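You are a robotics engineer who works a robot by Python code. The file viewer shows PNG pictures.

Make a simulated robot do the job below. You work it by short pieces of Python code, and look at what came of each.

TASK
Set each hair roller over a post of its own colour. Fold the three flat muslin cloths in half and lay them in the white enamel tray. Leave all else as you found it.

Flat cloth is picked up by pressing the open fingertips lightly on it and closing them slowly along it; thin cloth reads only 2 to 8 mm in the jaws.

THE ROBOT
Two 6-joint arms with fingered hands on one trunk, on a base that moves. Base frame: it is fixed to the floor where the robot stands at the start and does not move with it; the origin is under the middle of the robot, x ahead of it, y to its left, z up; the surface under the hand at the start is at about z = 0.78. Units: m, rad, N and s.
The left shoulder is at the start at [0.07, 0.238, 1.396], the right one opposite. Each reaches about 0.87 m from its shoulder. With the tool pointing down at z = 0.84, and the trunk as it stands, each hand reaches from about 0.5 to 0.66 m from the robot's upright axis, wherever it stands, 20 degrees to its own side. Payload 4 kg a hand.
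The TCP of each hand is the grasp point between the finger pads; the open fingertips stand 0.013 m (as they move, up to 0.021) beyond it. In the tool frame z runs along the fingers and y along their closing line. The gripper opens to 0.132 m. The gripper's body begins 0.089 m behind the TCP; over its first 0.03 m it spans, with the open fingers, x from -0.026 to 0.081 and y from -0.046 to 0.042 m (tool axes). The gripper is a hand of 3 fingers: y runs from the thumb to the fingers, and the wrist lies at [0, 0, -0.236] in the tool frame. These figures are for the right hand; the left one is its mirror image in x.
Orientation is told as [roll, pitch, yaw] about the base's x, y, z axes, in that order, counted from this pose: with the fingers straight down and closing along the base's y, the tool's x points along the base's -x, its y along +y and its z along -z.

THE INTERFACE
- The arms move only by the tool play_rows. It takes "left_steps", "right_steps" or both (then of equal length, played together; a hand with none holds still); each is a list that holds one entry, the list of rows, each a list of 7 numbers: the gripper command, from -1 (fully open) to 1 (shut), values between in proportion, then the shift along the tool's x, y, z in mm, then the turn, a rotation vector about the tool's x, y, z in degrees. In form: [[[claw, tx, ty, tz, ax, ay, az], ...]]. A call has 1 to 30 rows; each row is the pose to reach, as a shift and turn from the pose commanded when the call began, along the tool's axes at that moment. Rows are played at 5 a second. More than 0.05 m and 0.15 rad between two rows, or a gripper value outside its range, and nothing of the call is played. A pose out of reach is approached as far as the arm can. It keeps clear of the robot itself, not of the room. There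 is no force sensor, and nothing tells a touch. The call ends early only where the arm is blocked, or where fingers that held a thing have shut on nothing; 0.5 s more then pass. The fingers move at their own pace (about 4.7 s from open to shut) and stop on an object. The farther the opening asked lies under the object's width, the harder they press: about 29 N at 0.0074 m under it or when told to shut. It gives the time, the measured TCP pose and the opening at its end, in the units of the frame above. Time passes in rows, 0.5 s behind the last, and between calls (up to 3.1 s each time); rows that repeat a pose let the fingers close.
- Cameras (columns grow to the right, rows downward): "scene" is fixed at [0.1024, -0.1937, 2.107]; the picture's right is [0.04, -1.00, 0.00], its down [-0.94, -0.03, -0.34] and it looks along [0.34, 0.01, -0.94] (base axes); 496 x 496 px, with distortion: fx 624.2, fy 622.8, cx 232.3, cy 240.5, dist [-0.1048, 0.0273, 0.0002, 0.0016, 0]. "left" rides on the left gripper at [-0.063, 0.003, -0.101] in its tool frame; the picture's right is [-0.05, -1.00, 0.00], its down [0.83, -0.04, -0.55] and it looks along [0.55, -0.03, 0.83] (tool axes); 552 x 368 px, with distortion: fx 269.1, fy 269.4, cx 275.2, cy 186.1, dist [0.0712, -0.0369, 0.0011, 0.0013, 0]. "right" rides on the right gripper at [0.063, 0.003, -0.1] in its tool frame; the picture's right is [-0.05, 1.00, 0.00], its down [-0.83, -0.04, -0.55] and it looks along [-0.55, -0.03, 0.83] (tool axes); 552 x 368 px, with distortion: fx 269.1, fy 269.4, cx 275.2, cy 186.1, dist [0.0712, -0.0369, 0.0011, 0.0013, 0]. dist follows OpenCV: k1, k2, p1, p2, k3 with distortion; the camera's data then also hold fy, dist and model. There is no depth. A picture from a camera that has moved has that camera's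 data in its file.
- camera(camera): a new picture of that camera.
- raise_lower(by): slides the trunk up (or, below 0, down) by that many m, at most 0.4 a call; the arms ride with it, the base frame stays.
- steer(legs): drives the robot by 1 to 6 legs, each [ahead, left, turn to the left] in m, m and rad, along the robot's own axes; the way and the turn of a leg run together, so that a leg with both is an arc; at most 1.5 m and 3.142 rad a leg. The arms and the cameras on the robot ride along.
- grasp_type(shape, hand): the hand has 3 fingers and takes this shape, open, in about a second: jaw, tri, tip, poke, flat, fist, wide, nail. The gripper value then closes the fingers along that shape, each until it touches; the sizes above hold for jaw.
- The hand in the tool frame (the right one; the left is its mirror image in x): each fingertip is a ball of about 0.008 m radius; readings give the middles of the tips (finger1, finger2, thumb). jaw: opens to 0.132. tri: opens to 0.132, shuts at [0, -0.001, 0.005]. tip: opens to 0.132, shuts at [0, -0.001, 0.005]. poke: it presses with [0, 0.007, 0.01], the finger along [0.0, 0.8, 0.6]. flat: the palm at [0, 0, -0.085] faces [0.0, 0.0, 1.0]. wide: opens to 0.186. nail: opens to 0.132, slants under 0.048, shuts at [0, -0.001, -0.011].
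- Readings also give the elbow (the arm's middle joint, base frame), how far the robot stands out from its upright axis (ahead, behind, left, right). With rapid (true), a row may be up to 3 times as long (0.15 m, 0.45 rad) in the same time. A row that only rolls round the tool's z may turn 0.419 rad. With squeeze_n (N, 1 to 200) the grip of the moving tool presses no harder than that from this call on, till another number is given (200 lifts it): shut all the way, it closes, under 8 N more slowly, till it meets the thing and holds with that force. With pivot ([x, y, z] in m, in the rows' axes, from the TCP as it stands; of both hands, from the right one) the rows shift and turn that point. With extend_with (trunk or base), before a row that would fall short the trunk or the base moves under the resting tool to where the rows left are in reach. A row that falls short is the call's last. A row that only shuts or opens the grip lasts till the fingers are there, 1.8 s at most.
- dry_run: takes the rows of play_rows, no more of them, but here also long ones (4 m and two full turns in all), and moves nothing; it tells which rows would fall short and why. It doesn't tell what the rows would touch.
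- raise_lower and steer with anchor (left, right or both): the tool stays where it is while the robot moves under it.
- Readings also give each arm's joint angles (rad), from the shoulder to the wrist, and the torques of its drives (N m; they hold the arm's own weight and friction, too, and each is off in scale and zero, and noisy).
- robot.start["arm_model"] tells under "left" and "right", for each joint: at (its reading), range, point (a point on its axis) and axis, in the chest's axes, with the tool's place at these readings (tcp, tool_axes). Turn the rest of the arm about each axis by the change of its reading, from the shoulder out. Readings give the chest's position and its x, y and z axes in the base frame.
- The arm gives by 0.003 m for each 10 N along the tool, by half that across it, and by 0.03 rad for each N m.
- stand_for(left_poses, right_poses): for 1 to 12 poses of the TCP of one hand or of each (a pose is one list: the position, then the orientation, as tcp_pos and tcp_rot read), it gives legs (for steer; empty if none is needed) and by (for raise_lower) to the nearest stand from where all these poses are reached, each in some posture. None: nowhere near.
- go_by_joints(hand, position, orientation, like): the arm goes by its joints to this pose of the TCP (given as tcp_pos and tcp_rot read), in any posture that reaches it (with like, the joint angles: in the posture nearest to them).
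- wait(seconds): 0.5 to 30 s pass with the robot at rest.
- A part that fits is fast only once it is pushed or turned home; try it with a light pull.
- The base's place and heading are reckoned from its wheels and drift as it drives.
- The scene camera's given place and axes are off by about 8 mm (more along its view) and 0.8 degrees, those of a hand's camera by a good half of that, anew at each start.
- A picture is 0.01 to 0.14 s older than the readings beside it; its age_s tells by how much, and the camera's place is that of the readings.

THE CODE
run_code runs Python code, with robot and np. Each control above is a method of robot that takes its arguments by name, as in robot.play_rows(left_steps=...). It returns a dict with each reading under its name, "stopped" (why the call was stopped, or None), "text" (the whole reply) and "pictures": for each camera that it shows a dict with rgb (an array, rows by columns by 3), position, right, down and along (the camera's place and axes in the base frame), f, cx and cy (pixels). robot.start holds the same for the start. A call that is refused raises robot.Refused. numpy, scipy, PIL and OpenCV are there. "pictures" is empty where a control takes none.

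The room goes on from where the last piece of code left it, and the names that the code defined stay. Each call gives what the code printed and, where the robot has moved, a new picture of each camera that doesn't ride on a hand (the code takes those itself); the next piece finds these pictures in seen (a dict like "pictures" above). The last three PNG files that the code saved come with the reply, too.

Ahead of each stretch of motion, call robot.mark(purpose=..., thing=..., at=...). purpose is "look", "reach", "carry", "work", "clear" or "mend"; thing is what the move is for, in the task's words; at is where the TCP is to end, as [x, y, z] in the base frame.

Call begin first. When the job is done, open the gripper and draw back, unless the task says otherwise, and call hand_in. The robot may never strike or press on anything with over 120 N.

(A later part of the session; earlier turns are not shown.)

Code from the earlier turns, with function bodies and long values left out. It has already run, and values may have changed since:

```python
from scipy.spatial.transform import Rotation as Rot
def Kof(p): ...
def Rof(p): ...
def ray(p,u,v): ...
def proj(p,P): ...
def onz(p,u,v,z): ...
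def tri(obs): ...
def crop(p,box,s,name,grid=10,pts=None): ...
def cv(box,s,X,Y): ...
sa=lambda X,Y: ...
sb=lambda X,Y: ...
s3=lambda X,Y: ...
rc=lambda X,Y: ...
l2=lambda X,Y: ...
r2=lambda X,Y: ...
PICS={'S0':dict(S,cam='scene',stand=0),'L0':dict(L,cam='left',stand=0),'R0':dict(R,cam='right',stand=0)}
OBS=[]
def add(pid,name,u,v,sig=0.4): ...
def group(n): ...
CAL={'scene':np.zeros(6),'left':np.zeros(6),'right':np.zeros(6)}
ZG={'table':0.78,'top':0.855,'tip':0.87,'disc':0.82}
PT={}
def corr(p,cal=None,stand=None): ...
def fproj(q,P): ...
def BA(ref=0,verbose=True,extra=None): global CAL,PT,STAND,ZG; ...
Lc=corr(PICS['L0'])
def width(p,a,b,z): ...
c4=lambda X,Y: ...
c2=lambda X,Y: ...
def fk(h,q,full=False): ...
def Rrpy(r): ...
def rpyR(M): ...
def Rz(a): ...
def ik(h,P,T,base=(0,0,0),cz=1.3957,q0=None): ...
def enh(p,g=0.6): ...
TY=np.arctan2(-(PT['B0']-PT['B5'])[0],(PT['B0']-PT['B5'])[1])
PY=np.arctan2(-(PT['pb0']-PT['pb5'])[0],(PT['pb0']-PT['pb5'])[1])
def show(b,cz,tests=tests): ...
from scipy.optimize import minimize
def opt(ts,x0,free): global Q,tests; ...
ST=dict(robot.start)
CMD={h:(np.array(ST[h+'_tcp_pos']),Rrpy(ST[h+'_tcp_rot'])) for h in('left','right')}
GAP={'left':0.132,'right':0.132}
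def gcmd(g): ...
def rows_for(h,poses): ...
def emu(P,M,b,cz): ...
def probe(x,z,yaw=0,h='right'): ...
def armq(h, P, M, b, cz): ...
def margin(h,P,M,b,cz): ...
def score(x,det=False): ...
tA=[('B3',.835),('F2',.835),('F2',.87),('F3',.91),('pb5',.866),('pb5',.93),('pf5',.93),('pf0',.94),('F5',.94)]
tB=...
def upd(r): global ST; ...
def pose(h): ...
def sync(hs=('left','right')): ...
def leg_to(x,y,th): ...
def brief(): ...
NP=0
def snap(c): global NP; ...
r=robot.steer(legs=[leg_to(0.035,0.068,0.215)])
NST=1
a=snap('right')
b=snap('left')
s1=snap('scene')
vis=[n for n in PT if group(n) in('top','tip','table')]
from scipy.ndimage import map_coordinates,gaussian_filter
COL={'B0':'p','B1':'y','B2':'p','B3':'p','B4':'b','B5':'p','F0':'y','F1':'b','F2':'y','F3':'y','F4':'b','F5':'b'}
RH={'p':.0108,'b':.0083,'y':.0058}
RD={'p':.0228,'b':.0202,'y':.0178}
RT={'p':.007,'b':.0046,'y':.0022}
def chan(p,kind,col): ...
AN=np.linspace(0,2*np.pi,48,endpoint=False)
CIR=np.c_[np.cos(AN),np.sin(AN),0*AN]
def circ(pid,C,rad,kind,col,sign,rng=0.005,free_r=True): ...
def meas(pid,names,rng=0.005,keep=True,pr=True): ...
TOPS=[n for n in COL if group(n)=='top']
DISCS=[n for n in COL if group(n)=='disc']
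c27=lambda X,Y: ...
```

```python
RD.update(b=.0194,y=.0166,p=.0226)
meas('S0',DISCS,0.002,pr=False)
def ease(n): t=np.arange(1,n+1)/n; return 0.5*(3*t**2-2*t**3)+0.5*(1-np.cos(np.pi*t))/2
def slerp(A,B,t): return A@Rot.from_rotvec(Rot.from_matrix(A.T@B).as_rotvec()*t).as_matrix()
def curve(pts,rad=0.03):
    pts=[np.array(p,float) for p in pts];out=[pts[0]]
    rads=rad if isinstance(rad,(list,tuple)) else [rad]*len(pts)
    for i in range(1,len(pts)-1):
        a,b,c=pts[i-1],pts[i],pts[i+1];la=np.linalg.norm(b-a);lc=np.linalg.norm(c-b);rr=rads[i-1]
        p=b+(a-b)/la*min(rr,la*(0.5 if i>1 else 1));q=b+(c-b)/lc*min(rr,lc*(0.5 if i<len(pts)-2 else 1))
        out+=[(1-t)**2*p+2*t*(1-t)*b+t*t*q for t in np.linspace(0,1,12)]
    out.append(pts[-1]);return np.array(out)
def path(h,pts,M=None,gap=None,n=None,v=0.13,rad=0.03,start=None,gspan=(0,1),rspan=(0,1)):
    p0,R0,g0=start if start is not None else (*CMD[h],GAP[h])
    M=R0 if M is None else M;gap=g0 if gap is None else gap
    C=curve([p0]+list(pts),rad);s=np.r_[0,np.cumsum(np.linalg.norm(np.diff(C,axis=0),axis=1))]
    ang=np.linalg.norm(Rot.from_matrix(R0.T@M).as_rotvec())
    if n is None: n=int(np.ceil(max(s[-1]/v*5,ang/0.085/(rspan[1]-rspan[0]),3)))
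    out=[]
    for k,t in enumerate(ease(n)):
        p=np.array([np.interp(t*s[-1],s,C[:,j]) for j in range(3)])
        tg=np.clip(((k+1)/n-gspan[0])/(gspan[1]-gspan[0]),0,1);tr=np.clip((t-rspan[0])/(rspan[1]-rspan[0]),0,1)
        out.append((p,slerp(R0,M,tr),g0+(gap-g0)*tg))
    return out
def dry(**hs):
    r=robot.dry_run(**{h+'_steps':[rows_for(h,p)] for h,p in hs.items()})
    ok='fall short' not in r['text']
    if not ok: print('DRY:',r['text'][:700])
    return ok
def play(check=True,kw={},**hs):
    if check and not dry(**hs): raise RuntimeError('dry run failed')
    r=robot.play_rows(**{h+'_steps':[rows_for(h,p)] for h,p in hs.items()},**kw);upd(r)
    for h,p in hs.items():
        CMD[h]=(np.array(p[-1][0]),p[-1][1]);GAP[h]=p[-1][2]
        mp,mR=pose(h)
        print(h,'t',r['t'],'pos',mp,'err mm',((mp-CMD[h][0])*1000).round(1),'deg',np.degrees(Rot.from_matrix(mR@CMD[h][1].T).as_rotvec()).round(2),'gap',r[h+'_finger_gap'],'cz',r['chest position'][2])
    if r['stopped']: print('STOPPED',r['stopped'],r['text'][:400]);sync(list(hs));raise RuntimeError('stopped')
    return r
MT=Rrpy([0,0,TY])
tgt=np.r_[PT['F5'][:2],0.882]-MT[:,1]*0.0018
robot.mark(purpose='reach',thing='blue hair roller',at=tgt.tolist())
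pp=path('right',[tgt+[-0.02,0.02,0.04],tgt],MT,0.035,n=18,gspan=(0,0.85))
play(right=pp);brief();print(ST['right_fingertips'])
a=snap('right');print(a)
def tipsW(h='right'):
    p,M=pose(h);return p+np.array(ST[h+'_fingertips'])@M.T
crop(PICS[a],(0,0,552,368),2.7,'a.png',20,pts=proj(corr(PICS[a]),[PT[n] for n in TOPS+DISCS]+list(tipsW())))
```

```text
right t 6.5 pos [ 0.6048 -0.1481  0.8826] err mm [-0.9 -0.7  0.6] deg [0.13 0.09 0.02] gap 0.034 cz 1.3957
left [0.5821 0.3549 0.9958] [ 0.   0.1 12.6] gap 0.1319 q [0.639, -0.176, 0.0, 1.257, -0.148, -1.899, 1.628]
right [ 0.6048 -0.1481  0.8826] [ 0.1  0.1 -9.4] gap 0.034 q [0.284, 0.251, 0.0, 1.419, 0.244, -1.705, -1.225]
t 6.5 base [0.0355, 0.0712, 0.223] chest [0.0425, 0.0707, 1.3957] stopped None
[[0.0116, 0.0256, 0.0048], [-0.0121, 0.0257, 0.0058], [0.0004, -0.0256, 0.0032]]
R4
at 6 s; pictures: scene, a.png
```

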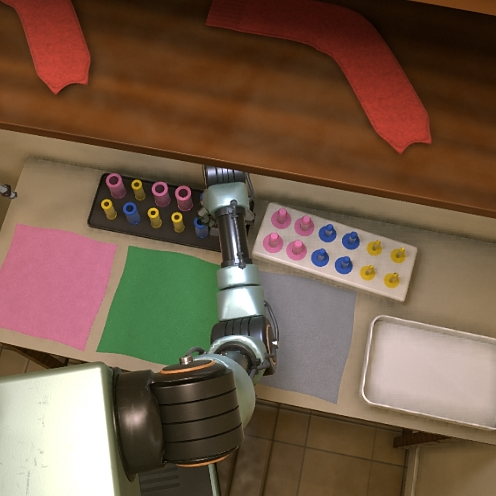

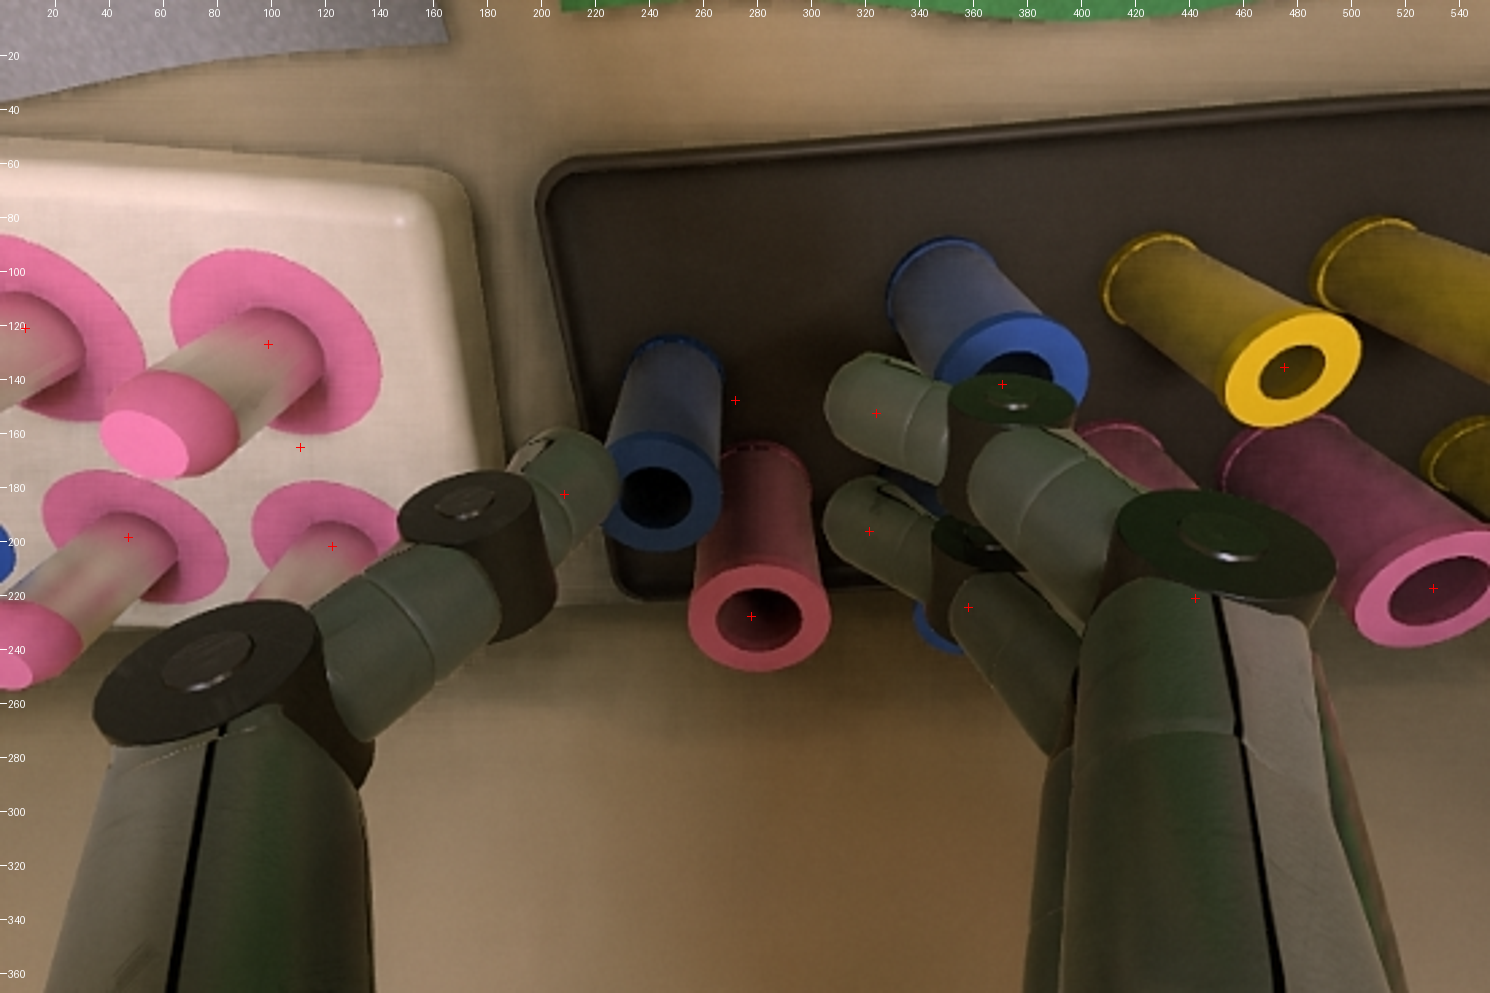

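```python
Q4=corr(PICS['R4'])
meas('R4',['B5','F3','B2','df0','df1','db0','db1'])
for n,xy in dict(pf0=(145,444),greyFL=(449,42),greenFR=(562,12)).items(): add('R4',n,*c27(*xy),0.7)
sg=BA(ref=1)
Q4=corr(PICS['R4'])
g=onz(Q4,243,184,ZG['top']);m=circ('R4',g,RH['b'],'lum','b',1);print(m,PT['F5'],(m[1]-PT['F5'])*1000,(m[1]-PT['B5'])*1000)
def ring(C,r,n=24): a=np.linspace(0,2*np.pi,n,endpoint=False);return np.array(C)+r*np.c_[np.cos(a),np.sin(a),0*a]
pts=np.vstack([ring(m[1],.015),ring(m[1]-[0,0,.058],.015),ring(PT['B5'],.018),ring(PT['B5']-[0,0,.058],.018),ring(PT['F4'],.015),ring(PT['F4']-[0,0,.058],.015),tipsW()])
crop(enh(PICS['R4'],0.6),(170,70,420,260),6,'a.png',10,pts=proj(Q4,pts))
```

```text
R4 B5 d mm [1.9 1.6] r 10.8 q 1.0 63 ok
R4 F3 d mm [1.6 1.7] r 5.8 q 1.0 146 ok
R4 B2 d mm [1.8 1.8] r 10.8 q 0.9 90 NO
R4 df0 d mm [1.7 1.5] r 22.8 q 0.83 50 ok
R4 df1 d mm [1.3 1.6] r 22.8 q 0.5 22 NO
R4 db0 d mm [1.  1.3] r 22.2 q 0.48 6 NO
R4 db1 d mm [1.7 1.5] r 22.8 q 0.79 47 ok
cost 24.131407856752958
{'scene': array([ 0.0071, -0.0068, -0.0002,  0.0048, -0.0133, -0.0085]), 'left': array([ 0.0037, -0.0011, -0.0046, -0.0015, -0.0021, -0.0102]), 'right': array([ 0.0016, -0.0014,  0.0023, -0.0026,  0.0047,  0.003 ])} 
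sig {'scene': array([0.005 , 0.0051, 0.0045, 0.0038, 0.0037, 0.0028]), 'left': array([0.0027, 0.0025, 0.0029, 0.0033, 0.0026, 0.0035]), 'right': array([0.0015, 0.0019, 0.0024, 0.0016, 0.0021, 0.0024])}
{'table': (np.float64(0.7801), np.float64(0.0029)), 'top': (np.float64(0.8448), np.float64(0.0028)), 'tip': (np.float64(0.8597), np.float64(0.0028)), 'disc': (np.float64(0.8137), np.float64(0.0029))} {0: array([0.0005, 0.0011, 0.0029]), 1: array([0., 0., 0.])}
R0 rms 0.18 []
S0 rms 0.19 []
L0 rms 0.25 []
R1 rms 0.11 []
S3 rms 0.06 []
L2 rms 0.22 []
R4 rms 0.18 []
(array([242.3873, 184.368 ]), array([ 0.628 , -0.1713,  0.8448]), np.float64(0.008214525330732879), np.float64(1.0), np.float64(36.41850794327169)) [ 0.61   -0.147   0.8448] [ 18.0287 -24.3059  -0.0081] [-41.0013 -15.0945  -0.0547]
at 6 s; pictures: a.png
```

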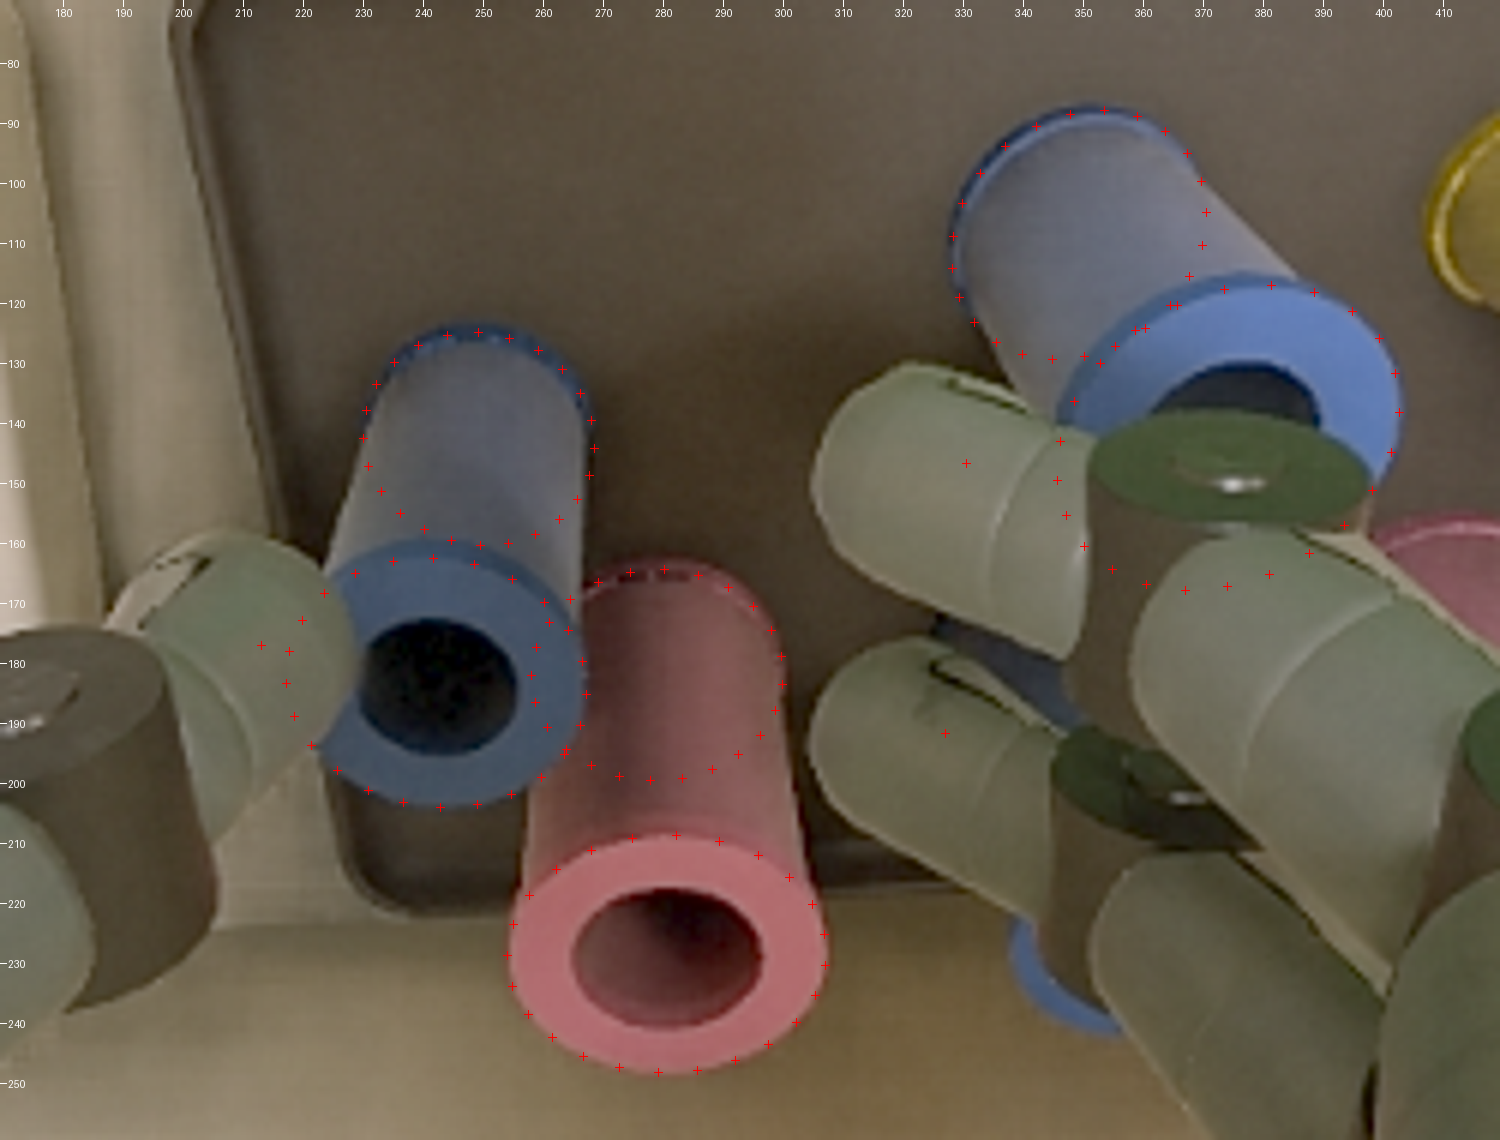

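```python
def ballfit(pid,uvs):
    q=PICS[pid];D=np.array([ray(q,*uv) for uv in uvs]);w=np.linalg.lstsq(D,np.ones(len(D)),rcond=None)[0]
    c=w/np.linalg.norm(w);al=np.arccos(1/np.linalg.norm(w));return proj(q,q['position']+c)[0],al
c6=lambda X,Y:cv((170,70),6,X,Y)
FT=[]
def nomtips(g): return np.array([[.012,g/2+.0082,.005],[-.012,g/2+.0082,.005],[0,-g/2-.0088,.004]])
for pid,cf,outs in [('R4',c6,[[(812,480),(820,440),(850,395),(900,365),(825,535),(860,580)],[(809,740),(825,690),(860,655),(905,640),(830,800),(860,828)],[(362,655),(350,610),(300,555),(230,532),(170,548),(350,700)]]),
                    ('R1',c27,[[(1129,390),(1145,357),(1180,337),(1135,425),(1205,334)],[(1097,510),(1110,480),(1145,466),(1102,545)],[(332,495),(320,463),(280,444),(240,448),(325,530)]])]:
    p,M=PICS[pid]['tcp'];W=p+nomtips(PICS[pid]['gap'])@M.T
    for i,o in enumerate(outs):
        uv,al=ballfit(pid,[cf(*x) for x in o]);d=np.linalg.norm(W[i]-PICS[pid]['position'])
        print(pid,i,uv,'r mm',round(np.sin(al)*d*1000,1),'pred',fproj(corr(PICS[pid]),W[i])[0]);FT.append((pid,W[i],uv))
def extra(cal,zg,sd,X):
    return np.concatenate([(fproj(corr(PICS[pid],cal,{}),W)[0]-uv)/1.3 for pid,W,uv in FT])
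sg=BA(ref=1,extra=extra);print(extra(CAL,0,0,0)*1.3)
m=circ('R4',onz(corr(PICS['R4']),242.4,184.4,ZG['top']),RH['b'],'lum','b',1);print(m[1],PT['B5'],PT['F4'])
```

```text
R4 0 [325.0848 149.8109] r mm 8.6 pred [329.5912 145.645 ]
R4 1 [321.504  193.0581] r mm 8.1 pred [326.3822 192.5366]
R4 2 [208.6013 178.9467] r mm 9.2 pred [213.075  176.9397]
R1 0 [441.9591 145.2674] r mm 9.1 pred [452.9948 139.5983]
R1 1 [427.3639 191.46  ] r mm 9.4 pred [436.0794 188.4656]
R1 2 [ 99.2018 184.4454] r mm 9.1 pred [102.9333 182.6985]
cost 30.81028730439881
{'scene': array([ 0.007 , -0.0063, -0.0034,  0.0046, -0.015 , -0.0138]), 'left': array([-0.0004,  0.0017, -0.0042, -0.0025, -0.0002, -0.0146]), 'right': array([ 0.0035, -0.0025,  0.0003, -0.0032,  0.0081, -0.0017])} 
sig {'scene': array([0.005 , 0.005 , 0.0027, 0.0036, 0.0036, 0.0017]), 'left': array([0.0011, 0.0014, 0.0011, 0.0033, 0.0024, 0.003 ]), 'right': array([0.0003, 0.0003, 0.0006, 0.0014, 0.0013, 0.0013])}
{'table': (np.float64(0.7809), np.float64(0.0009)), 'top': (np.float64(0.8458), np.float64(0.0007)), 'tip': (np.float64(0.8606), np.float64(0.0008)), 'disc': (np.float64(0.8145), np.float64(0.0009))} {0: array([ 0.0007, -0.0002,  0.0033]), 1: array([0., 0., 0.])}
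R0 rms 0.18 []
S0 rms 0.19 []
L0 rms 0.25 []
R1 rms 0.12 []
S3 rms 0.04 []
L2 rms 0.21 []
R4 rms 0.19 []
[-1.8001 -0.6506 -0.9946  1.8152  0.2915  0.1918  1.7829 -1.2897  0.4749 -0.0408  0.9129 -0.1329]
[ 0.6268 -0.1686  0.8458] [ 0.6677 -0.1533  0.8458] [ 0.6165 -0.0911  0.8458]
at 6 s; pictures: none, as the robot has not moved
```

```python
def ontool(pid,u,v,xt):
    q=corr(PICS[pid],stand={});p,M=PICS[pid]['tcp'];o=M.T@(q['position']-p);d=M.T@ray(q,u,v)
    return (o+d*(xt-o[0])/d[0])*1000
for w in(.008,.010,.012):
    print('half width',w)
    print(' f1 dip',ontool('R4',375,147.5,.012+w),'edges',ontool('R4',351,146,.012+w),ontool('R4',397,150,.012+w))
    print(' f2 dip',ontool('R4',366,201,-.012+w))
    print(' f1 pip',ontool('R4',453,200,.012+w+.001),'edges',ontool('R4',413,194,.012+w+.001),ontool('R4',493,210,.012+w+.001))
    print(' th dip',ontool('R4',172,187,w),'edges',ontool('R4',148,192,w),ontool('R4',197,184,w))
    print(' th pip',ontool('R4',77,247,w+.001))
    print(' open f1 dip',ontool('R1',470,150,.012+w),'th',ontool('R1',71,195,w))
```

```text
half width 0.008
 f1 dip [ 20.      40.3973 -11.5665] edges [20.     32.5328 -9.4605] [ 20.      46.9611 -14.2589]
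 f2 dip [ -4.      40.7467 -11.2839]
 f1 pip [ 21.      49.0988 -44.2483] edges [ 21.      40.8198 -41.1743] [ 21.      55.7554 -48.5082]
 th dip [  8.     -34.8478 -13.3965] edges [  8.     -42.8427 -16.1034] [  8.     -25.698  -12.0152]
 th pip [  9.     -51.6373 -43.6602]
 open f1 dip [ 20.      69.4581 -16.2121] th [  8.     -71.8299 -15.4039]
half width 0.01
 f1 dip [ 22.      38.8674 -15.5241] edges [ 22.      31.3591 -13.5135] [ 22.      45.134  -18.0945]
 f2 dip [ -2.      39.7453 -13.8562]
 f1 pip [ 23.      47.1302 -46.7831] edges [ 23.      39.2349 -43.8515] [ 23.      53.4784 -50.8456]
 th dip [ 10.     -33.3711 -16.4433] edges [ 10.     -41.0813 -19.0537] [ 10.     -24.5471 -15.1111]
 th pip [ 11.     -49.5251 -45.6649]
 open f1 dip [ 22.      66.6134 -19.9403] th [ 10.     -69.0581 -18.3674]
half width 0.012
 f1 dip [ 24.      37.3376 -19.4817] edges [ 24.      30.1854 -17.5664] [ 24.      43.3069 -21.9302]
 f2 dip [  0.      38.7439 -16.4286]
 f1 pip [ 25.      45.1617 -49.318 ] edges [ 25.      37.65   -46.5288] [ 25.      51.2014 -53.183 ]
 th dip [ 12.     -31.8944 -19.49  ] edges [ 12.     -39.3199 -22.0041] [ 12.     -23.3963 -18.2071]
 th pip [ 13.     -47.4129 -47.6696]
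 open f1 dip [ 24.      63.7686 -23.6685] th [ 12.     -66.2862 -21.3309]
at 6 s; pictures: none, as the robot has not moved
```

```python
RB={'p':.017,'b':.014,'y':.011};RO={'p':.018,'b':.015,'y':.012};RP={'p':.010,'b':.0078,'y':.0053}
HR=0.060
ROL={n:PT[n].copy() for n in TOPS};ROL['F5']=m[1].copy()
POST={n:PT[n].copy() for n in COL if group(n)=='tip'}
WN=np.array([np.cos(TY),np.sin(TY),0]);WB=np.array([-np.sin(TY),np.cos(TY),0])
WALL=float(PT['B3']@WN+0.049)
def contact(c):
    yf=np.sqrt((RB[c]+.008)**2-.012**2);yt=RB[c]+.008
    return yf+yt-.0165,(yt-yf)/2   # gap at contact, roller centre along +y of the tool
def handpts(g):
    t=np.linspace(0,1,8)[:,None];P=[]
    for x in(.012,-.012):
        a=np.array([x,g/2+.0082,.005]);b=a+[0,.0142,-.018];c=b+[0,.008,-.032];P+=[a+(b-a)*t,b+(c-b)*t]
    a=np.array([0,-g/2-.0085,.004]);b=a+[0,-.009,-.019];c=b+[0,-.016,-.03];P+=[a+(b-a)*t,b+(c-b)*t]
    return np.vstack(P)
def sdcyl(P,C,r):
    dr=np.linalg.norm(P[:,:2]-C[:2],axis=1)-r;dz=P[:,2]-C[2]
    return np.where((dr>0)&(dz>0),np.hypot(dr,dz),np.maximum(dr,dz))
BODY=np.array([[x,y,-.1] for x in(-.026,.081) for y in(-.046,.042)])
def clear(p,M,g,skip=(),rol=None):
    rol=ROL if rol is None else rol
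    P=p+handpts(g)@M.T;d={}
    for n,C in rol.items():
        if n not in skip: d[n]=sdcyl(P,C,RO[COL[n]]).min()-.0083
    for n,C in POST.items():
        if n not in skip: d[n]=sdcyl(P,C,RP[COL[n]]).min()-.0083
    d['wall']=min(WALL-(P@WN).max()-.009,WALL-((p+BODY@M.T)@WN).max())
    k=min(d,key=d.get);return round(d[k]*1000,1),k
def grasp_pose(C,c,yaw,D):
    M=Rrpy([0,0,yaw]);g,off=contact(c)
    return np.array(C)-M[:,1]*off+[0,0,-D+.0045],M,g
for yw in range(-20,50,5):
    p,M,g=grasp_pose(ROL['F5'],'b',TY+np.radians(yw),.012);print(yw,clear(p,M,g+.012,['F5']))
print([contact(c) for c in 'pby'])
```

```text
-20 (np.float64(-10.1), 'B5')
-15 (np.float64(-7.3), 'B5')
-10 (np.float64(-4.8), 'B5')
-5 (np.float64(-2.4), 'B5')
0 (np.float64(-0.3), 'B5')
5 (np.float64(2.0), 'B5')
10 (np.float64(4.3), 'B5')
15 (np.float64(6.7), 'B5')
20 (np.float64(9.0), 'B5')
25 (np.float64(11.4), 'B5')
30 (np.float64(13.8), 'B5')
35 (np.float64(15.1), 'F4')
40 (np.float64(15.5), 'F4')
45 (np.float64(16.5), 'F4')
[(np.float64(0.030431712199461308), np.float64(0.0015341439002693451)), (np.float64(0.023939088914585765), np.float64(0.0017804555427071139)), (np.float64(0.017230919862656235), np.float64(0.0021345400686718823))]
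at 6 s; pictures: none, as the robot has not moved
```

```python
p,M,g=grasp_pose(ROL['F5'],'b',TY+np.radians(18),.012)
robot.mark(purpose='reach',thing='blue hair roller',at=p.tolist())
pp=path('right',[p+[0,0,0.035],p],M,g+.012,n=8,rad=0.012,rspan=(0,0.55))
print([clear(*x) for x in pp])
pp+=[(p,M,g+.012),(p,M,0.0),(p,M,0.0)]
play(right=pp,kw=dict(squeeze_n=8));print(ST['right_fingertips'])
a=snap('right');print(a)
pts=np.vstack([ring(ROL['F5'],.015),ring(ROL['F5']-[0,0,.06],.015),tipsW()])
crop(enh(PICS[a],0.7),(130,40,430,280),5,'a.png',10,pts=proj(corr(PICS[a]),pts))
```

```text
[(np.float64(24.5), 'F5'), (np.float64(21.8), 'F5'), (np.float64(19.1), 'F5'), (np.float64(14.9), 'F5'), (np.float64(5.9), 'F5'), (np.float64(3.8), 'F5'), (np.float64(3.8), 'F5'), (np.float64(3.9), 'F5')]
right t 9.7 pos [ 0.6262 -0.1708  0.8388] err mm [-0.9 -0.5  0.5] deg [-0.2   0.2   0.01] gap 0.0209 cz 1.3957
[[0.0123, 0.019, 0.0047], [-0.012, 0.0203, 0.005], [-0.0002, -0.0194, 0.0039]]
R5
at 10 s; pictures: scene, a.png
```

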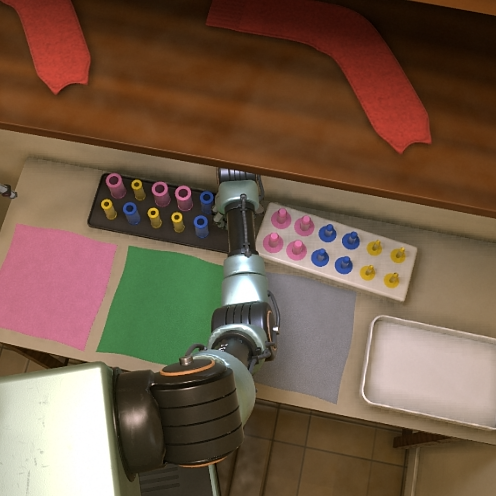

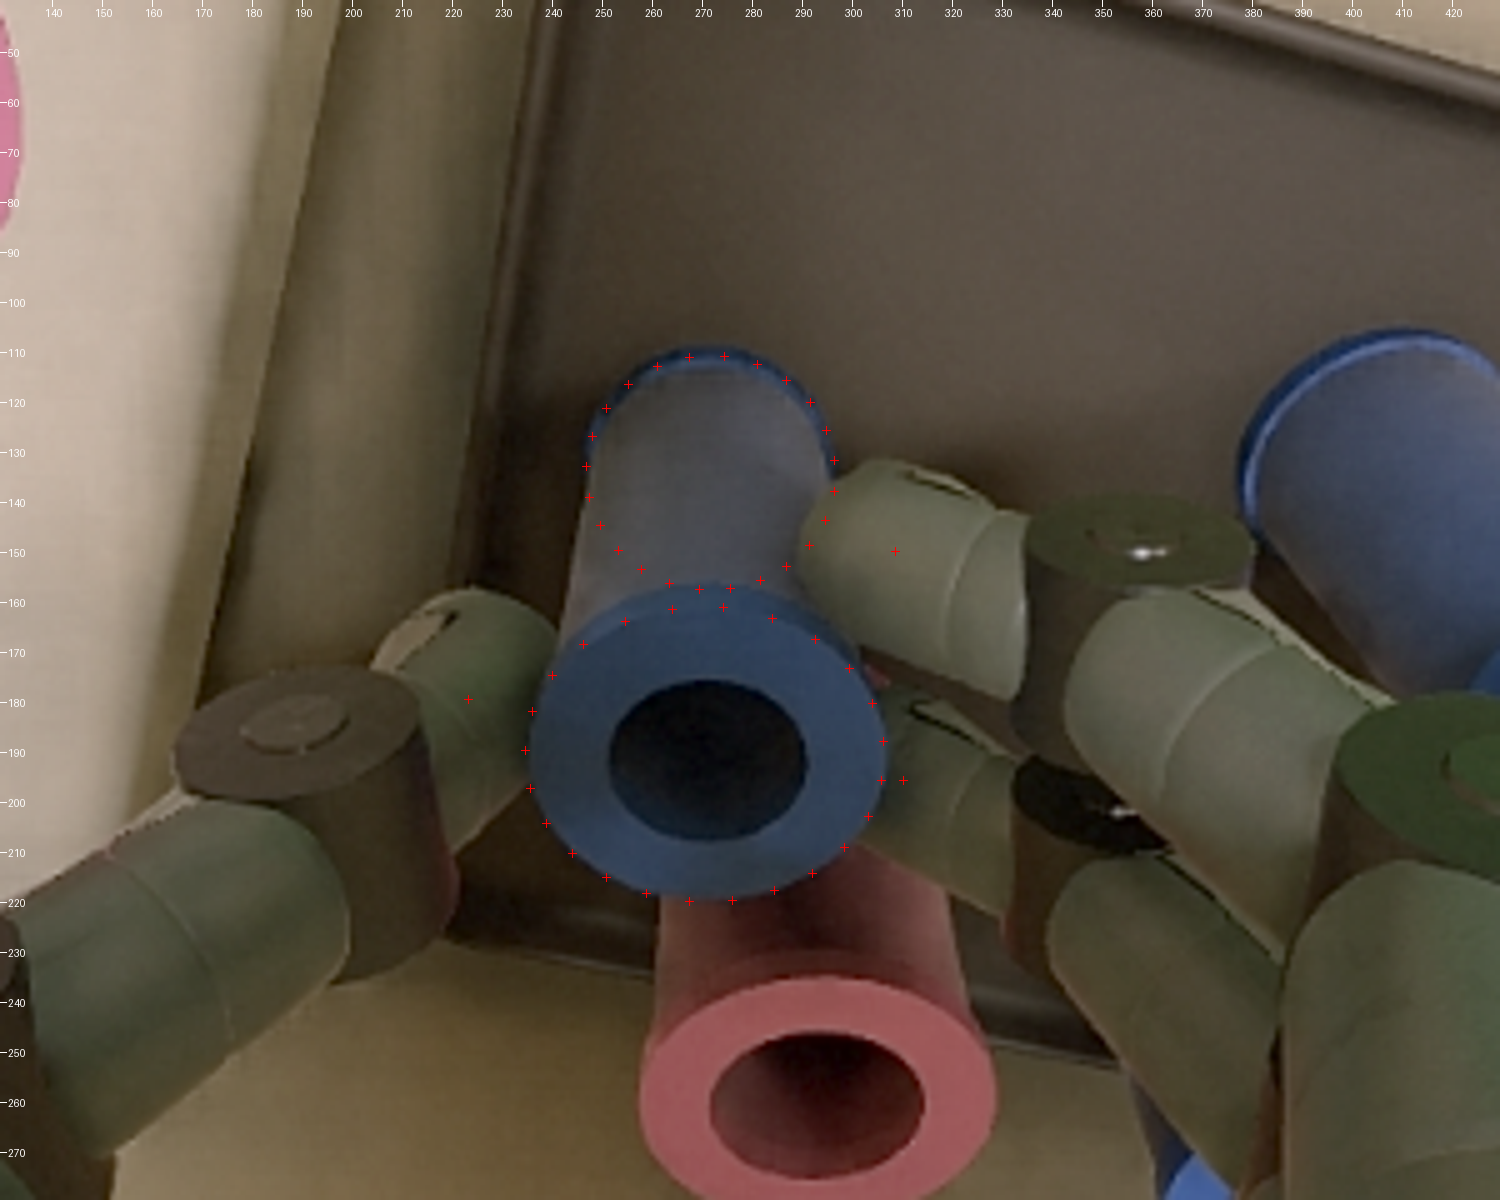

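```python
ZD=ZG['disc']
def held_top(D): return -(D-.0045)
HELD=dict(n='F5',c='b',zt=ROL['F5'][2]-pose('right')[0][2])
def hover_pose(post,yaw,h=0.008):
    M=Rrpy([0,0,yaw]);g,off=contact(HELD['c'])
    return POST[post]-M[:,1]*off+[0,0,h+HR-HELD['zt']],M
ph,Mh=hover_pose('pb2',PY)
robot.mark(purpose='carry',thing='blue hair roller',at=(ph-[0,0,0.054]).tolist())
p0=CMD['right'][0]
pp=path('right',[[*p0[:2],0.932],[*ph[:2],0.935],ph],Mh,0.0,v=0.14,rad=[0.03,0.03],rspan=(0.2,0.9))
print(len(pp));play(right=pp);del ROL['F5']
a=snap('right');print(a)
def inhand(pid,pr=True):
    q=corr(PICS[pid]);p,M=PICS[pid]['tcp'];c=HELD['c'];off=contact(c)[1]
    T=circ(pid,p+M[:,1]*off+[0,0,HELD['zt']],RH[c],'lum',c,1,0.003)
    I=gaussian_filter(chan(q,'col',c),0.6)
    a0=np.arctan2(*(q['position']-p)[[1,0]]);an=a0+np.linspace(-1.35,1.35,31);U=np.c_[np.cos(an),np.sin(an),0*an]
    B0=T[1]-[0,0,HR-0.0005]
    def sc(x):
        C=B0+[x[0],x[1],0];A=fproj(q,C+U*(RO[c]+.0007));B=fproj(q,C+U*(RO[c]-.0007))
        d=map_coordinates(I,[B[:,1],B[:,0]],order=1)-map_coordinates(I,[A[:,1],A[:,0]],order=1)
        return -np.mean(np.sign(d)*np.sqrt(np.abs(d)))
    gr=np.arange(-.007,.0071,.0005);x=min(([i,j] for i in gr for j in gr),key=sc)
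    s=minimize(sc,x,method='Nelder-Mead',options=dict(initial_simplex=np.vstack([x,np.array(x)+np.eye(2)*.0004]),xatol=2e-5))
    B=B0+[*s.x,-0.0005]
    if pr: print('in hand: top',(M.T@(T[1]-p)*1000).round(1),'r',round(T[2]*1000,2),'bottom',(M.T@(B-p)*1000).round(1),'score',round(-s.fun,1))
    return T[1],B
meas(a,DISCS,0.003)
T,B=inhand(a);print('bottom-post',(B-POST['pb2'])*1000)
def viewhand(pid,T,B,name='a.png'):
    c=HELD['c']
    pts=np.vstack([ring(T,RO[c]),ring(B,RO[c])]+[ring(PT[n],RD[COL[n]],12) for n in DISCS if np.linalg.norm(PT[n][:2]-B[:2])<.13]+[POST[n] for n in POST if np.linalg.norm(POST[n][:2]-B[:2])<.13])
    crop(enh(PICS[pid],0.8),(90,0,470,270),3.6,name,20,pts=proj(corr(PICS[pid]),pts))
viewhand(a,T,B)
```

```text
11
right t 12.5 pos [ 0.6133 -0.3755  0.9218] err mm [-0.5 -1.3  0.2] deg [-0.19  0.18 -0.03] gap 0.0209 cz 1.3957
R6
R6 df2 d mm [-0.5 -0. ] r 20.0 q 0.65 103 NO
R6 df3 d mm [-0.8 -0.4] r 20.1 q 0.6 76 NO
R6 df4 d mm [-0.4  0.3] r 16.8 q 0.6 112 NO
R6 df5 d mm [-0. -0.] r 16.7 q 0.6 100 NO
R6 db0 d mm [-0.4  0.2] r 22.9 q 0.83 46 ok
R6 db1 d mm [-0.6  0.1] r 22.8 q 0.83 45 ok
R6 db2 d mm [-0.5 -0.2] r 19.7 q 0.71 114 ok
R6 db3 d mm [ 0.1 -0.3] r 19.8 q 0.85 119 ok
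R6 db4 d mm [-0.6  0. ] r 16.8 q 0.9 106 ok
R6 db5 d mm [-0.7  0.3] r 16.7 q 0.88 112 ok
in hand: top [-1.3  2.7 -7. ] r 8.34 bottom [-0.4  2.2 53. ] score 4.7
bottom-post [-0.1623 -1.1768  8.1696]
at 12 s; pictures: scene, a.png
```

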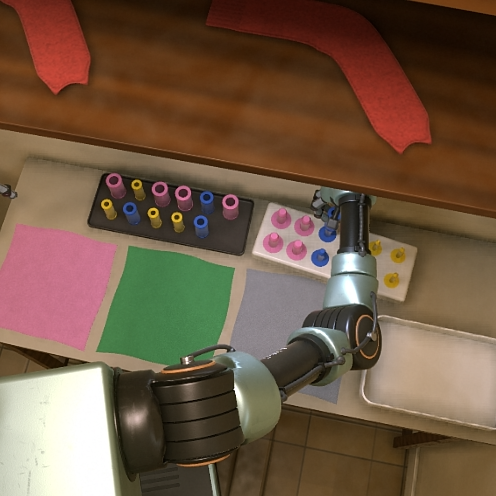

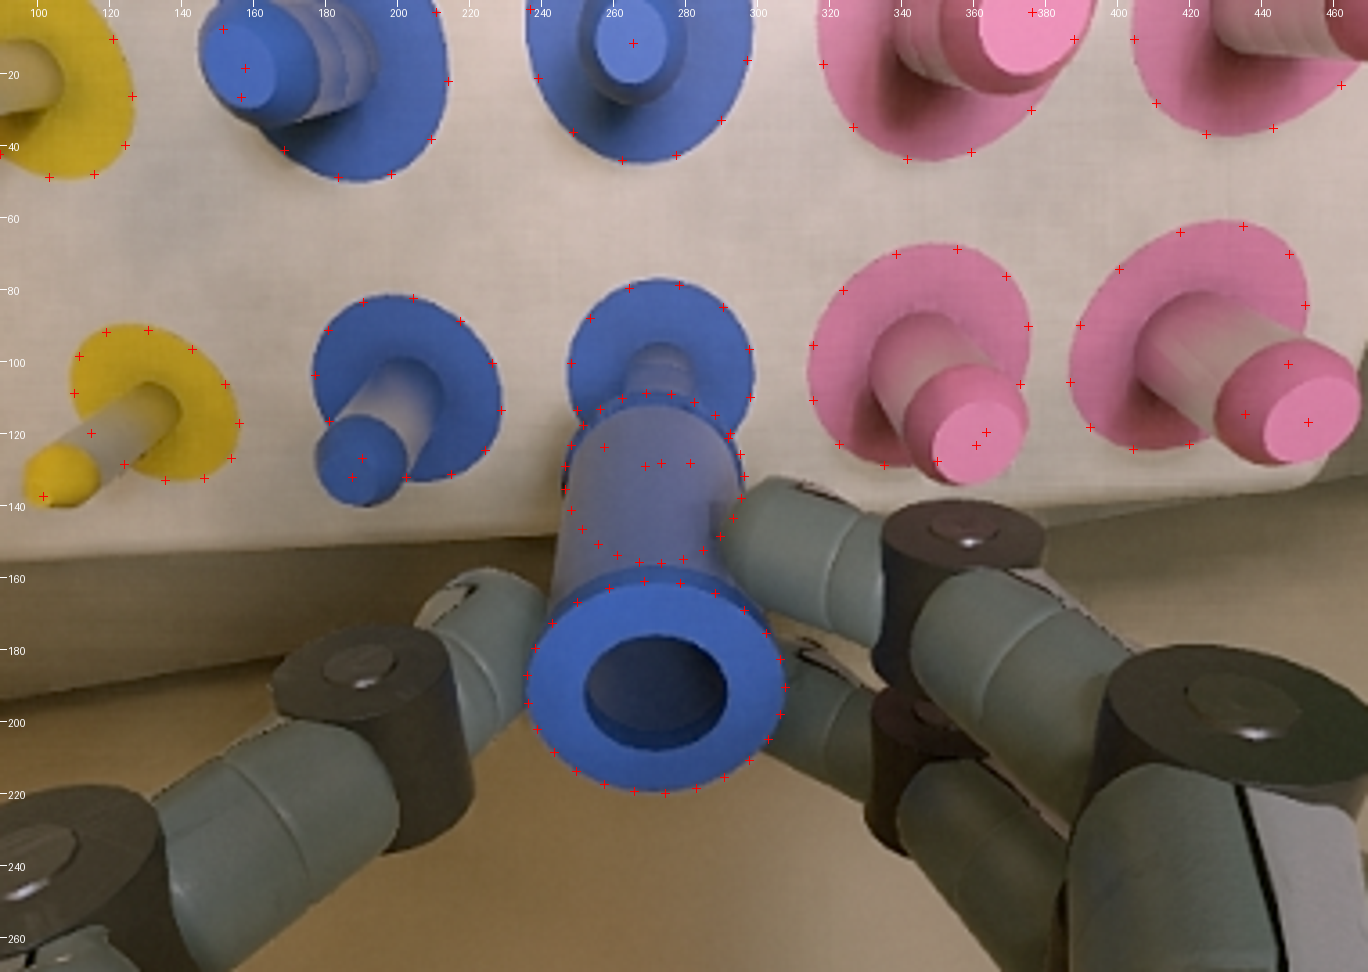

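```python
LEN=0.0615
def insert(post,T,B,shift=(0,0,0),left=0.001):
    p,M=CMD['right'];ax=0.35*T+0.65*B
    d=POST[post]+shift-ax;d[2]=0
    dz=(ZD+LEN+left)-T[2]
    print('insert corr mm',(d*1000).round(1),'dz',round(dz*1000,1))
    prof=[0.004,0.009,0.016,0.026,0.037,0.046];prof=[z for z in prof if z<-dz-0.003]+[-dz]
    return [(p+d+[0,0,-z],M,0.0) for z in prof]
play(right=insert('pb2',T,B,(-0.0005,-0.0002,0)))
a=snap('right');T,B=inhand(a);print((T-POST['pb2'])*1000,(B-POST['pb2'])*1000);viewhand(a,T,B)
```

```text
insert corr mm [-0.8  0.8  0. ] dz -51.8
right t 14.5 pos [ 0.6125 -0.374   0.8704] err mm [-0.6 -0.7  0.5] deg [-0.19  0.18 -0.03] gap 0.0207 cz 1.3957
in hand: top [-1.3  2.8 -7. ] r 8.34 bottom [ 5.3  3.  53. ] score 7.8
[ 0.2405  0.7723 16.7696] [ -6.2581   2.6592 -43.2304]
at 15 s; pictures: scene, a.png
```

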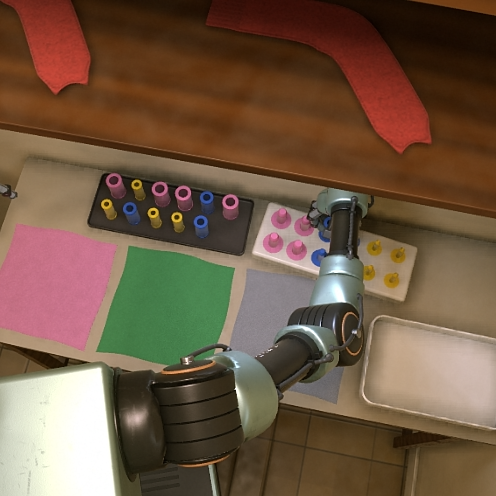

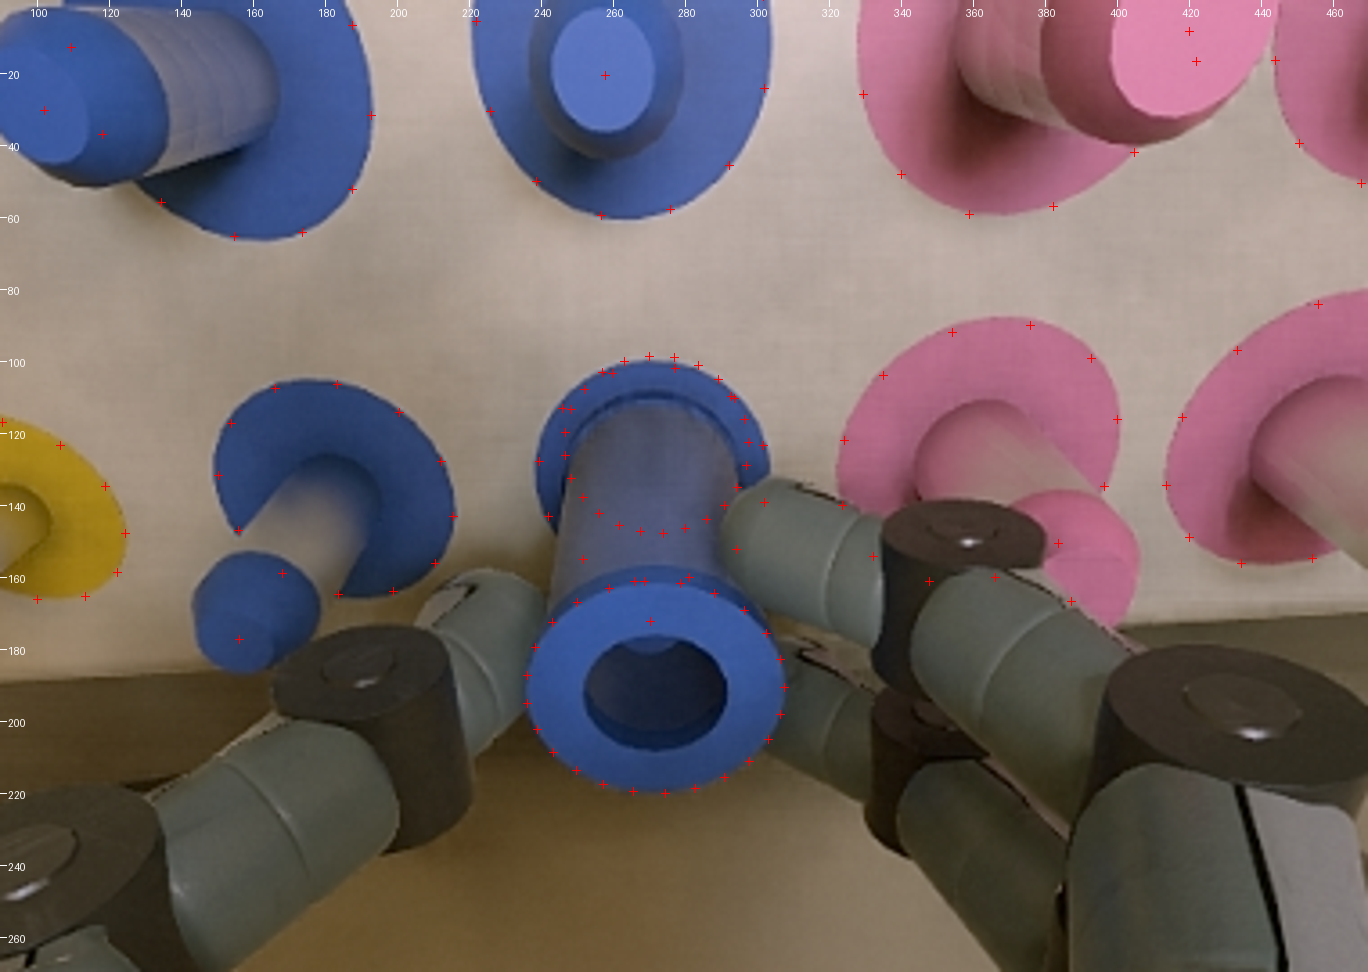

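```python
ROL['F5']=np.r_[POST['pb2'][:2],ZD+LEN];ON={'F5':'pb2'}
def best(n,rol,C=None,D=.011,dg=.010,yaws=range(-30,51,5),base=None,skip=()):
    C=rol[n] if C is None else C;base=TY if base is None else base;o=[]
    for yw in yaws:
        p,M,g=grasp_pose(C,COL[n],base+np.radians(yw),D);o.append((yw,)+clear(p,M,g+dg,[n,*skip],rol))
    return o
rol=dict(ROL)
SEQ=[('F4','pb3'),('B5','pb0'),('B4','pf2'),('F3','pb5'),('F2','pf5'),('F1','pf3'),('F0','pf4'),('B1','pb4'),('B2','pb1'),('B3','pf0'),('B0','pf1')]
for n,po in SEQ:
    print(n,'pick ',' '.join(f'{y}:{c}{k}' for y,c,k in best(n,rol,yaws=range(-20,51,10))))
    rol[n]=np.r_[POST[po][:2],ZD+LEN]
    print(po,'place',' '.join(f'{y}:{c}{k}' for y,c,k in best(n,rol,dg=.006,base=PY,skip=[po],yaws=range(-40,61,10))))
```

```text
F4 pick  -20:-2.4F3 -10:-1.6F3 0:1.9F3 10:-1.2F3 20:-2.5F3 30:-0.8F3 40:3.3F3 50:8.7F3
pb3 place -40:1.7F5 -30:-1.9F5 -20:-3.1F5 -10:-2.2F5 0:1.1F5 10:-2.0F5 20:-3.1F5 30:-2.0F5 40:1.4F5 50:6.1F5 60:11.3F5
B5 pick  -20:-6.9B4 -10:-6.6B4 0:-2.9B4 10:-6.3B4 20:-6.9B4 30:-5.5B4 40:-2.9wall 50:-5.5wall
pb0 place -40:0.6wall -30:5.3wall -20:10.7wall -10:8.9pb1 0:7.8pb1 10:8.6pb1 20:10.9pb1 30:9.9wall 40:4.7wall 50:0.9wall 60:-1.3wall
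B4 pick  -20:-6.9B3 -10:-6.3B3 0:-3.1B3 10:-5.9B3 20:-6.9B3 30:-6.2B3 40:-2.7B3 50:-5.1wall
pf2 place -40:11.0F5 -30:10.0pf1 -20:9.8pf1 -10:11.0pf1 0:12.6pf3 10:11.3pf1 20:9.8pf1 30:9.9pf1 40:11.3pf1 50:13.7pf1 60:13.5F5
F3 pick  -20:0.6F2 -10:1.5F2 0:4.5F2 10:1.8F2 20:0.6F2 30:1.5F2 40:4.6F2 50:9.1F2
pb5 place -40:18.2pb4 -30:16.9pb4 -20:16.7pb4 -10:18.0pb4 0:20.5pb4 10:18.3pb4 20:16.9pb4 30:16.8pb4 40:17.9pb4 50:20.0pb4 60:21.9pf5
F2 pick  -20:-2.0F1 -10:-0.9F1 0:2.1F1 10:-0.6F1 20:-2.0F1 30:-1.2F1 40:1.8F1 50:6.2F1
pf5 place -40:15.1F3 -30:16.6pf4 -20:16.4pf4 -10:17.7pf4 0:20.2pf4 10:18.0pf4 20:16.5pf4 30:16.4pf4 40:17.6pf4 50:19.7pf4 60:18.0F3
F1 pick  -20:-2.2F0 -10:-1.3F0 0:2.1F0 10:-1.0F0 20:-2.2F0 30:-0.6F0 40:3.5F0 50:8.8F0
pf3 place -40:1.7B4 -30:-1.9B4 -20:-3.3B4 -10:-2.5B4 0:0.7B4 10:-2.1B4 20:-3.3B4 30:-2.3B4 40:0.9B4 50:5.6B4 60:10.8B4
F0 pick  -20:17.6B0 -10:21.2B0 0:25.0B0 10:29.1B0 20:30.2B0 30:25.7B0 40:20.5B0 50:15.4B0
pf4 place -40:3.4F1 -30:0.6F1 -20:-0.2F1 -10:0.8F1 0:3.6F1 10:1.2F1 20:-0.1F1 30:0.3F1 40:2.8F1 50:6.7F1 60:11.3F1
B1 pick  -20:-4.3B0 -10:-3.3B0 0:-2.1B2 10:-2.9B0 20:-4.2B0 30:-3.7B0 40:-1.1B0 50:-3.2wall
pb4 place -40:3.5F4 -30:0.6F4 -20:-0.4F4 -10:0.6F4 0:3.2F4 10:1.2F4 20:-0.3F4 30:0.0F4 40:2.4F4 50:6.3F4 60:8.3F0
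B2 pick  -20:-1.8B3 -10:-5.9B3 0:-7.6B3 10:-6.4B3 20:-2.7B3 30:2.4B3 40:-0.6wall 50:-3.3wall
pb1 place -40:-2.2B5 -30:-6.5B5 -20:-7.6B5 -10:-6.9B5 0:-4.2B5 10:-6.9B5 20:-7.6B5 30:-6.8B5 40:-3.2B5 50:2.4B5 60:4.6wall
B3 pick  -20:10.7wall -10:16.4wall 0:23.0wall 10:15.1wall 20:8.3wall 30:2.7wall 40:-1.5wall 50:-4.1wall
pf0 place -40:7.5B5 -30:13.3B5 -20:11.6pf1 -10:9.0pf1 0:8.0pf1 10:8.8pf1 20:11.1pf1 30:14.7pf1 40:18.9pf1 50:14.6B5 60:9.0B5
B0 pick  -20:13.0wall -10:18.6wall 0:25.3wall 10:17.4wall 20:10.6wall 30:5.0wall 40:0.8wall 50:-1.8wall
pf1 place -40:-2.1B3 -30:-6.4B3 -20:-7.4B3 -10:-6.9B3 0:-4.0B3 10:-6.8B3 20:-7.4B3 30:-6.7B3 40:-2.9B3 50:2.7B3 60:8.1B3
at 15 s; pictures: none, as the robot has not moved
```

```python
def release(dg=.007,zup=0.908,toward=None):
    p,M=CMD['right'];g=contact(HELD['c'])[0]+dg
    e=np.array([*p[:2],zup])
    robot.mark(purpose='clear',thing=NAME[HELD['c']],at=e.tolist())
    pp=[(p,M,g),(p,M,g)]+path('right',[e],M,g,n=3,start=(p,M,g))
    play(right=pp)
NAME={'p':'pink hair roller','b':'blue hair roller','y':'yellow hair roller'}
PLAN={}
def reach(n,phi,D=.011,dg=.010,zt=0.915,via=None):
    global PLAN
    p,M,g=grasp_pose(ROL[n],COL[n],TY+np.radians(phi),D);PLAN=dict(n=n,phi=phi,D=D,dg=dg)
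    robot.mark(purpose='reach',thing=NAME[COL[n]],at=p.tolist())
    e=np.array([*p[:2],ROL[n][2]+0.030]);p0=CMD['right'][0]
    u=(p0-e);u[2]=0;u/=np.linalg.norm(u)
    w=[np.array([*(e+u*0.05)[:2],zt])] if via is None else via
    pp=path('right',w+[e],M,g+dg,v=0.16,rad=0.06,gspan=(0.1,0.6))
    cl=min(clear(*x) for x in pp);print('reach rows',len(pp),'clear',cl)
    assert cl[0]>4
    play(right=pp)
    return look()
def look():
    n=PLAN['n'];a=snap('right');c=COL[n]
    m=circ(a,ROL[n],RH[c],'lum',c,1,0.005)
    ok=m[3]>0.85 and abs(m[2]-RH[c])<0.0008 and m[4]>12
    print(a,n,'seen off by',((m[1]-ROL[n])*1000).round(1),'r',round(m[2]*1000,1),'q',m[3].round(2),m[4].round(),'OK' if ok else 'NOT FOUND')
    if ok: ROL[n]=m[1]
    pts=np.vstack([ring(ROL[k],RO[COL[k]],12) for k in ROL if np.linalg.norm(ROL[k]-ROL[n])<.12]+[ring(ROL[n]-[0,0,LEN],RO[c],12)])
    crop(enh(PICS[a],0.75),(60,0,500,300),2.4,'a.png',20,pts=proj(corr(PICS[a]),pts))
    return ok
release();reach('F4',50)
```

```text
right t 16.6 pos [ 0.6122 -0.3736  0.9096] err mm [-0.9 -0.3  1.6] deg [-0.19  0.18 -0.03] gap 0.0292 cz 1.3957
reach rows 12 clear (np.float64(19.1), 'F4')
right t 20.0 pos [ 0.617  -0.0932  0.8761] err mm [-0.7 -0.8  0.3] deg [-0.09 -0.07  0.04] gap 0.0342 cz 1.3957
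R8 F4 seen off by [ 0.4 -0.3  0. ] r 8.3 q 1.0 50.0 OK
at 20 s; pictures: scene, a.png
```

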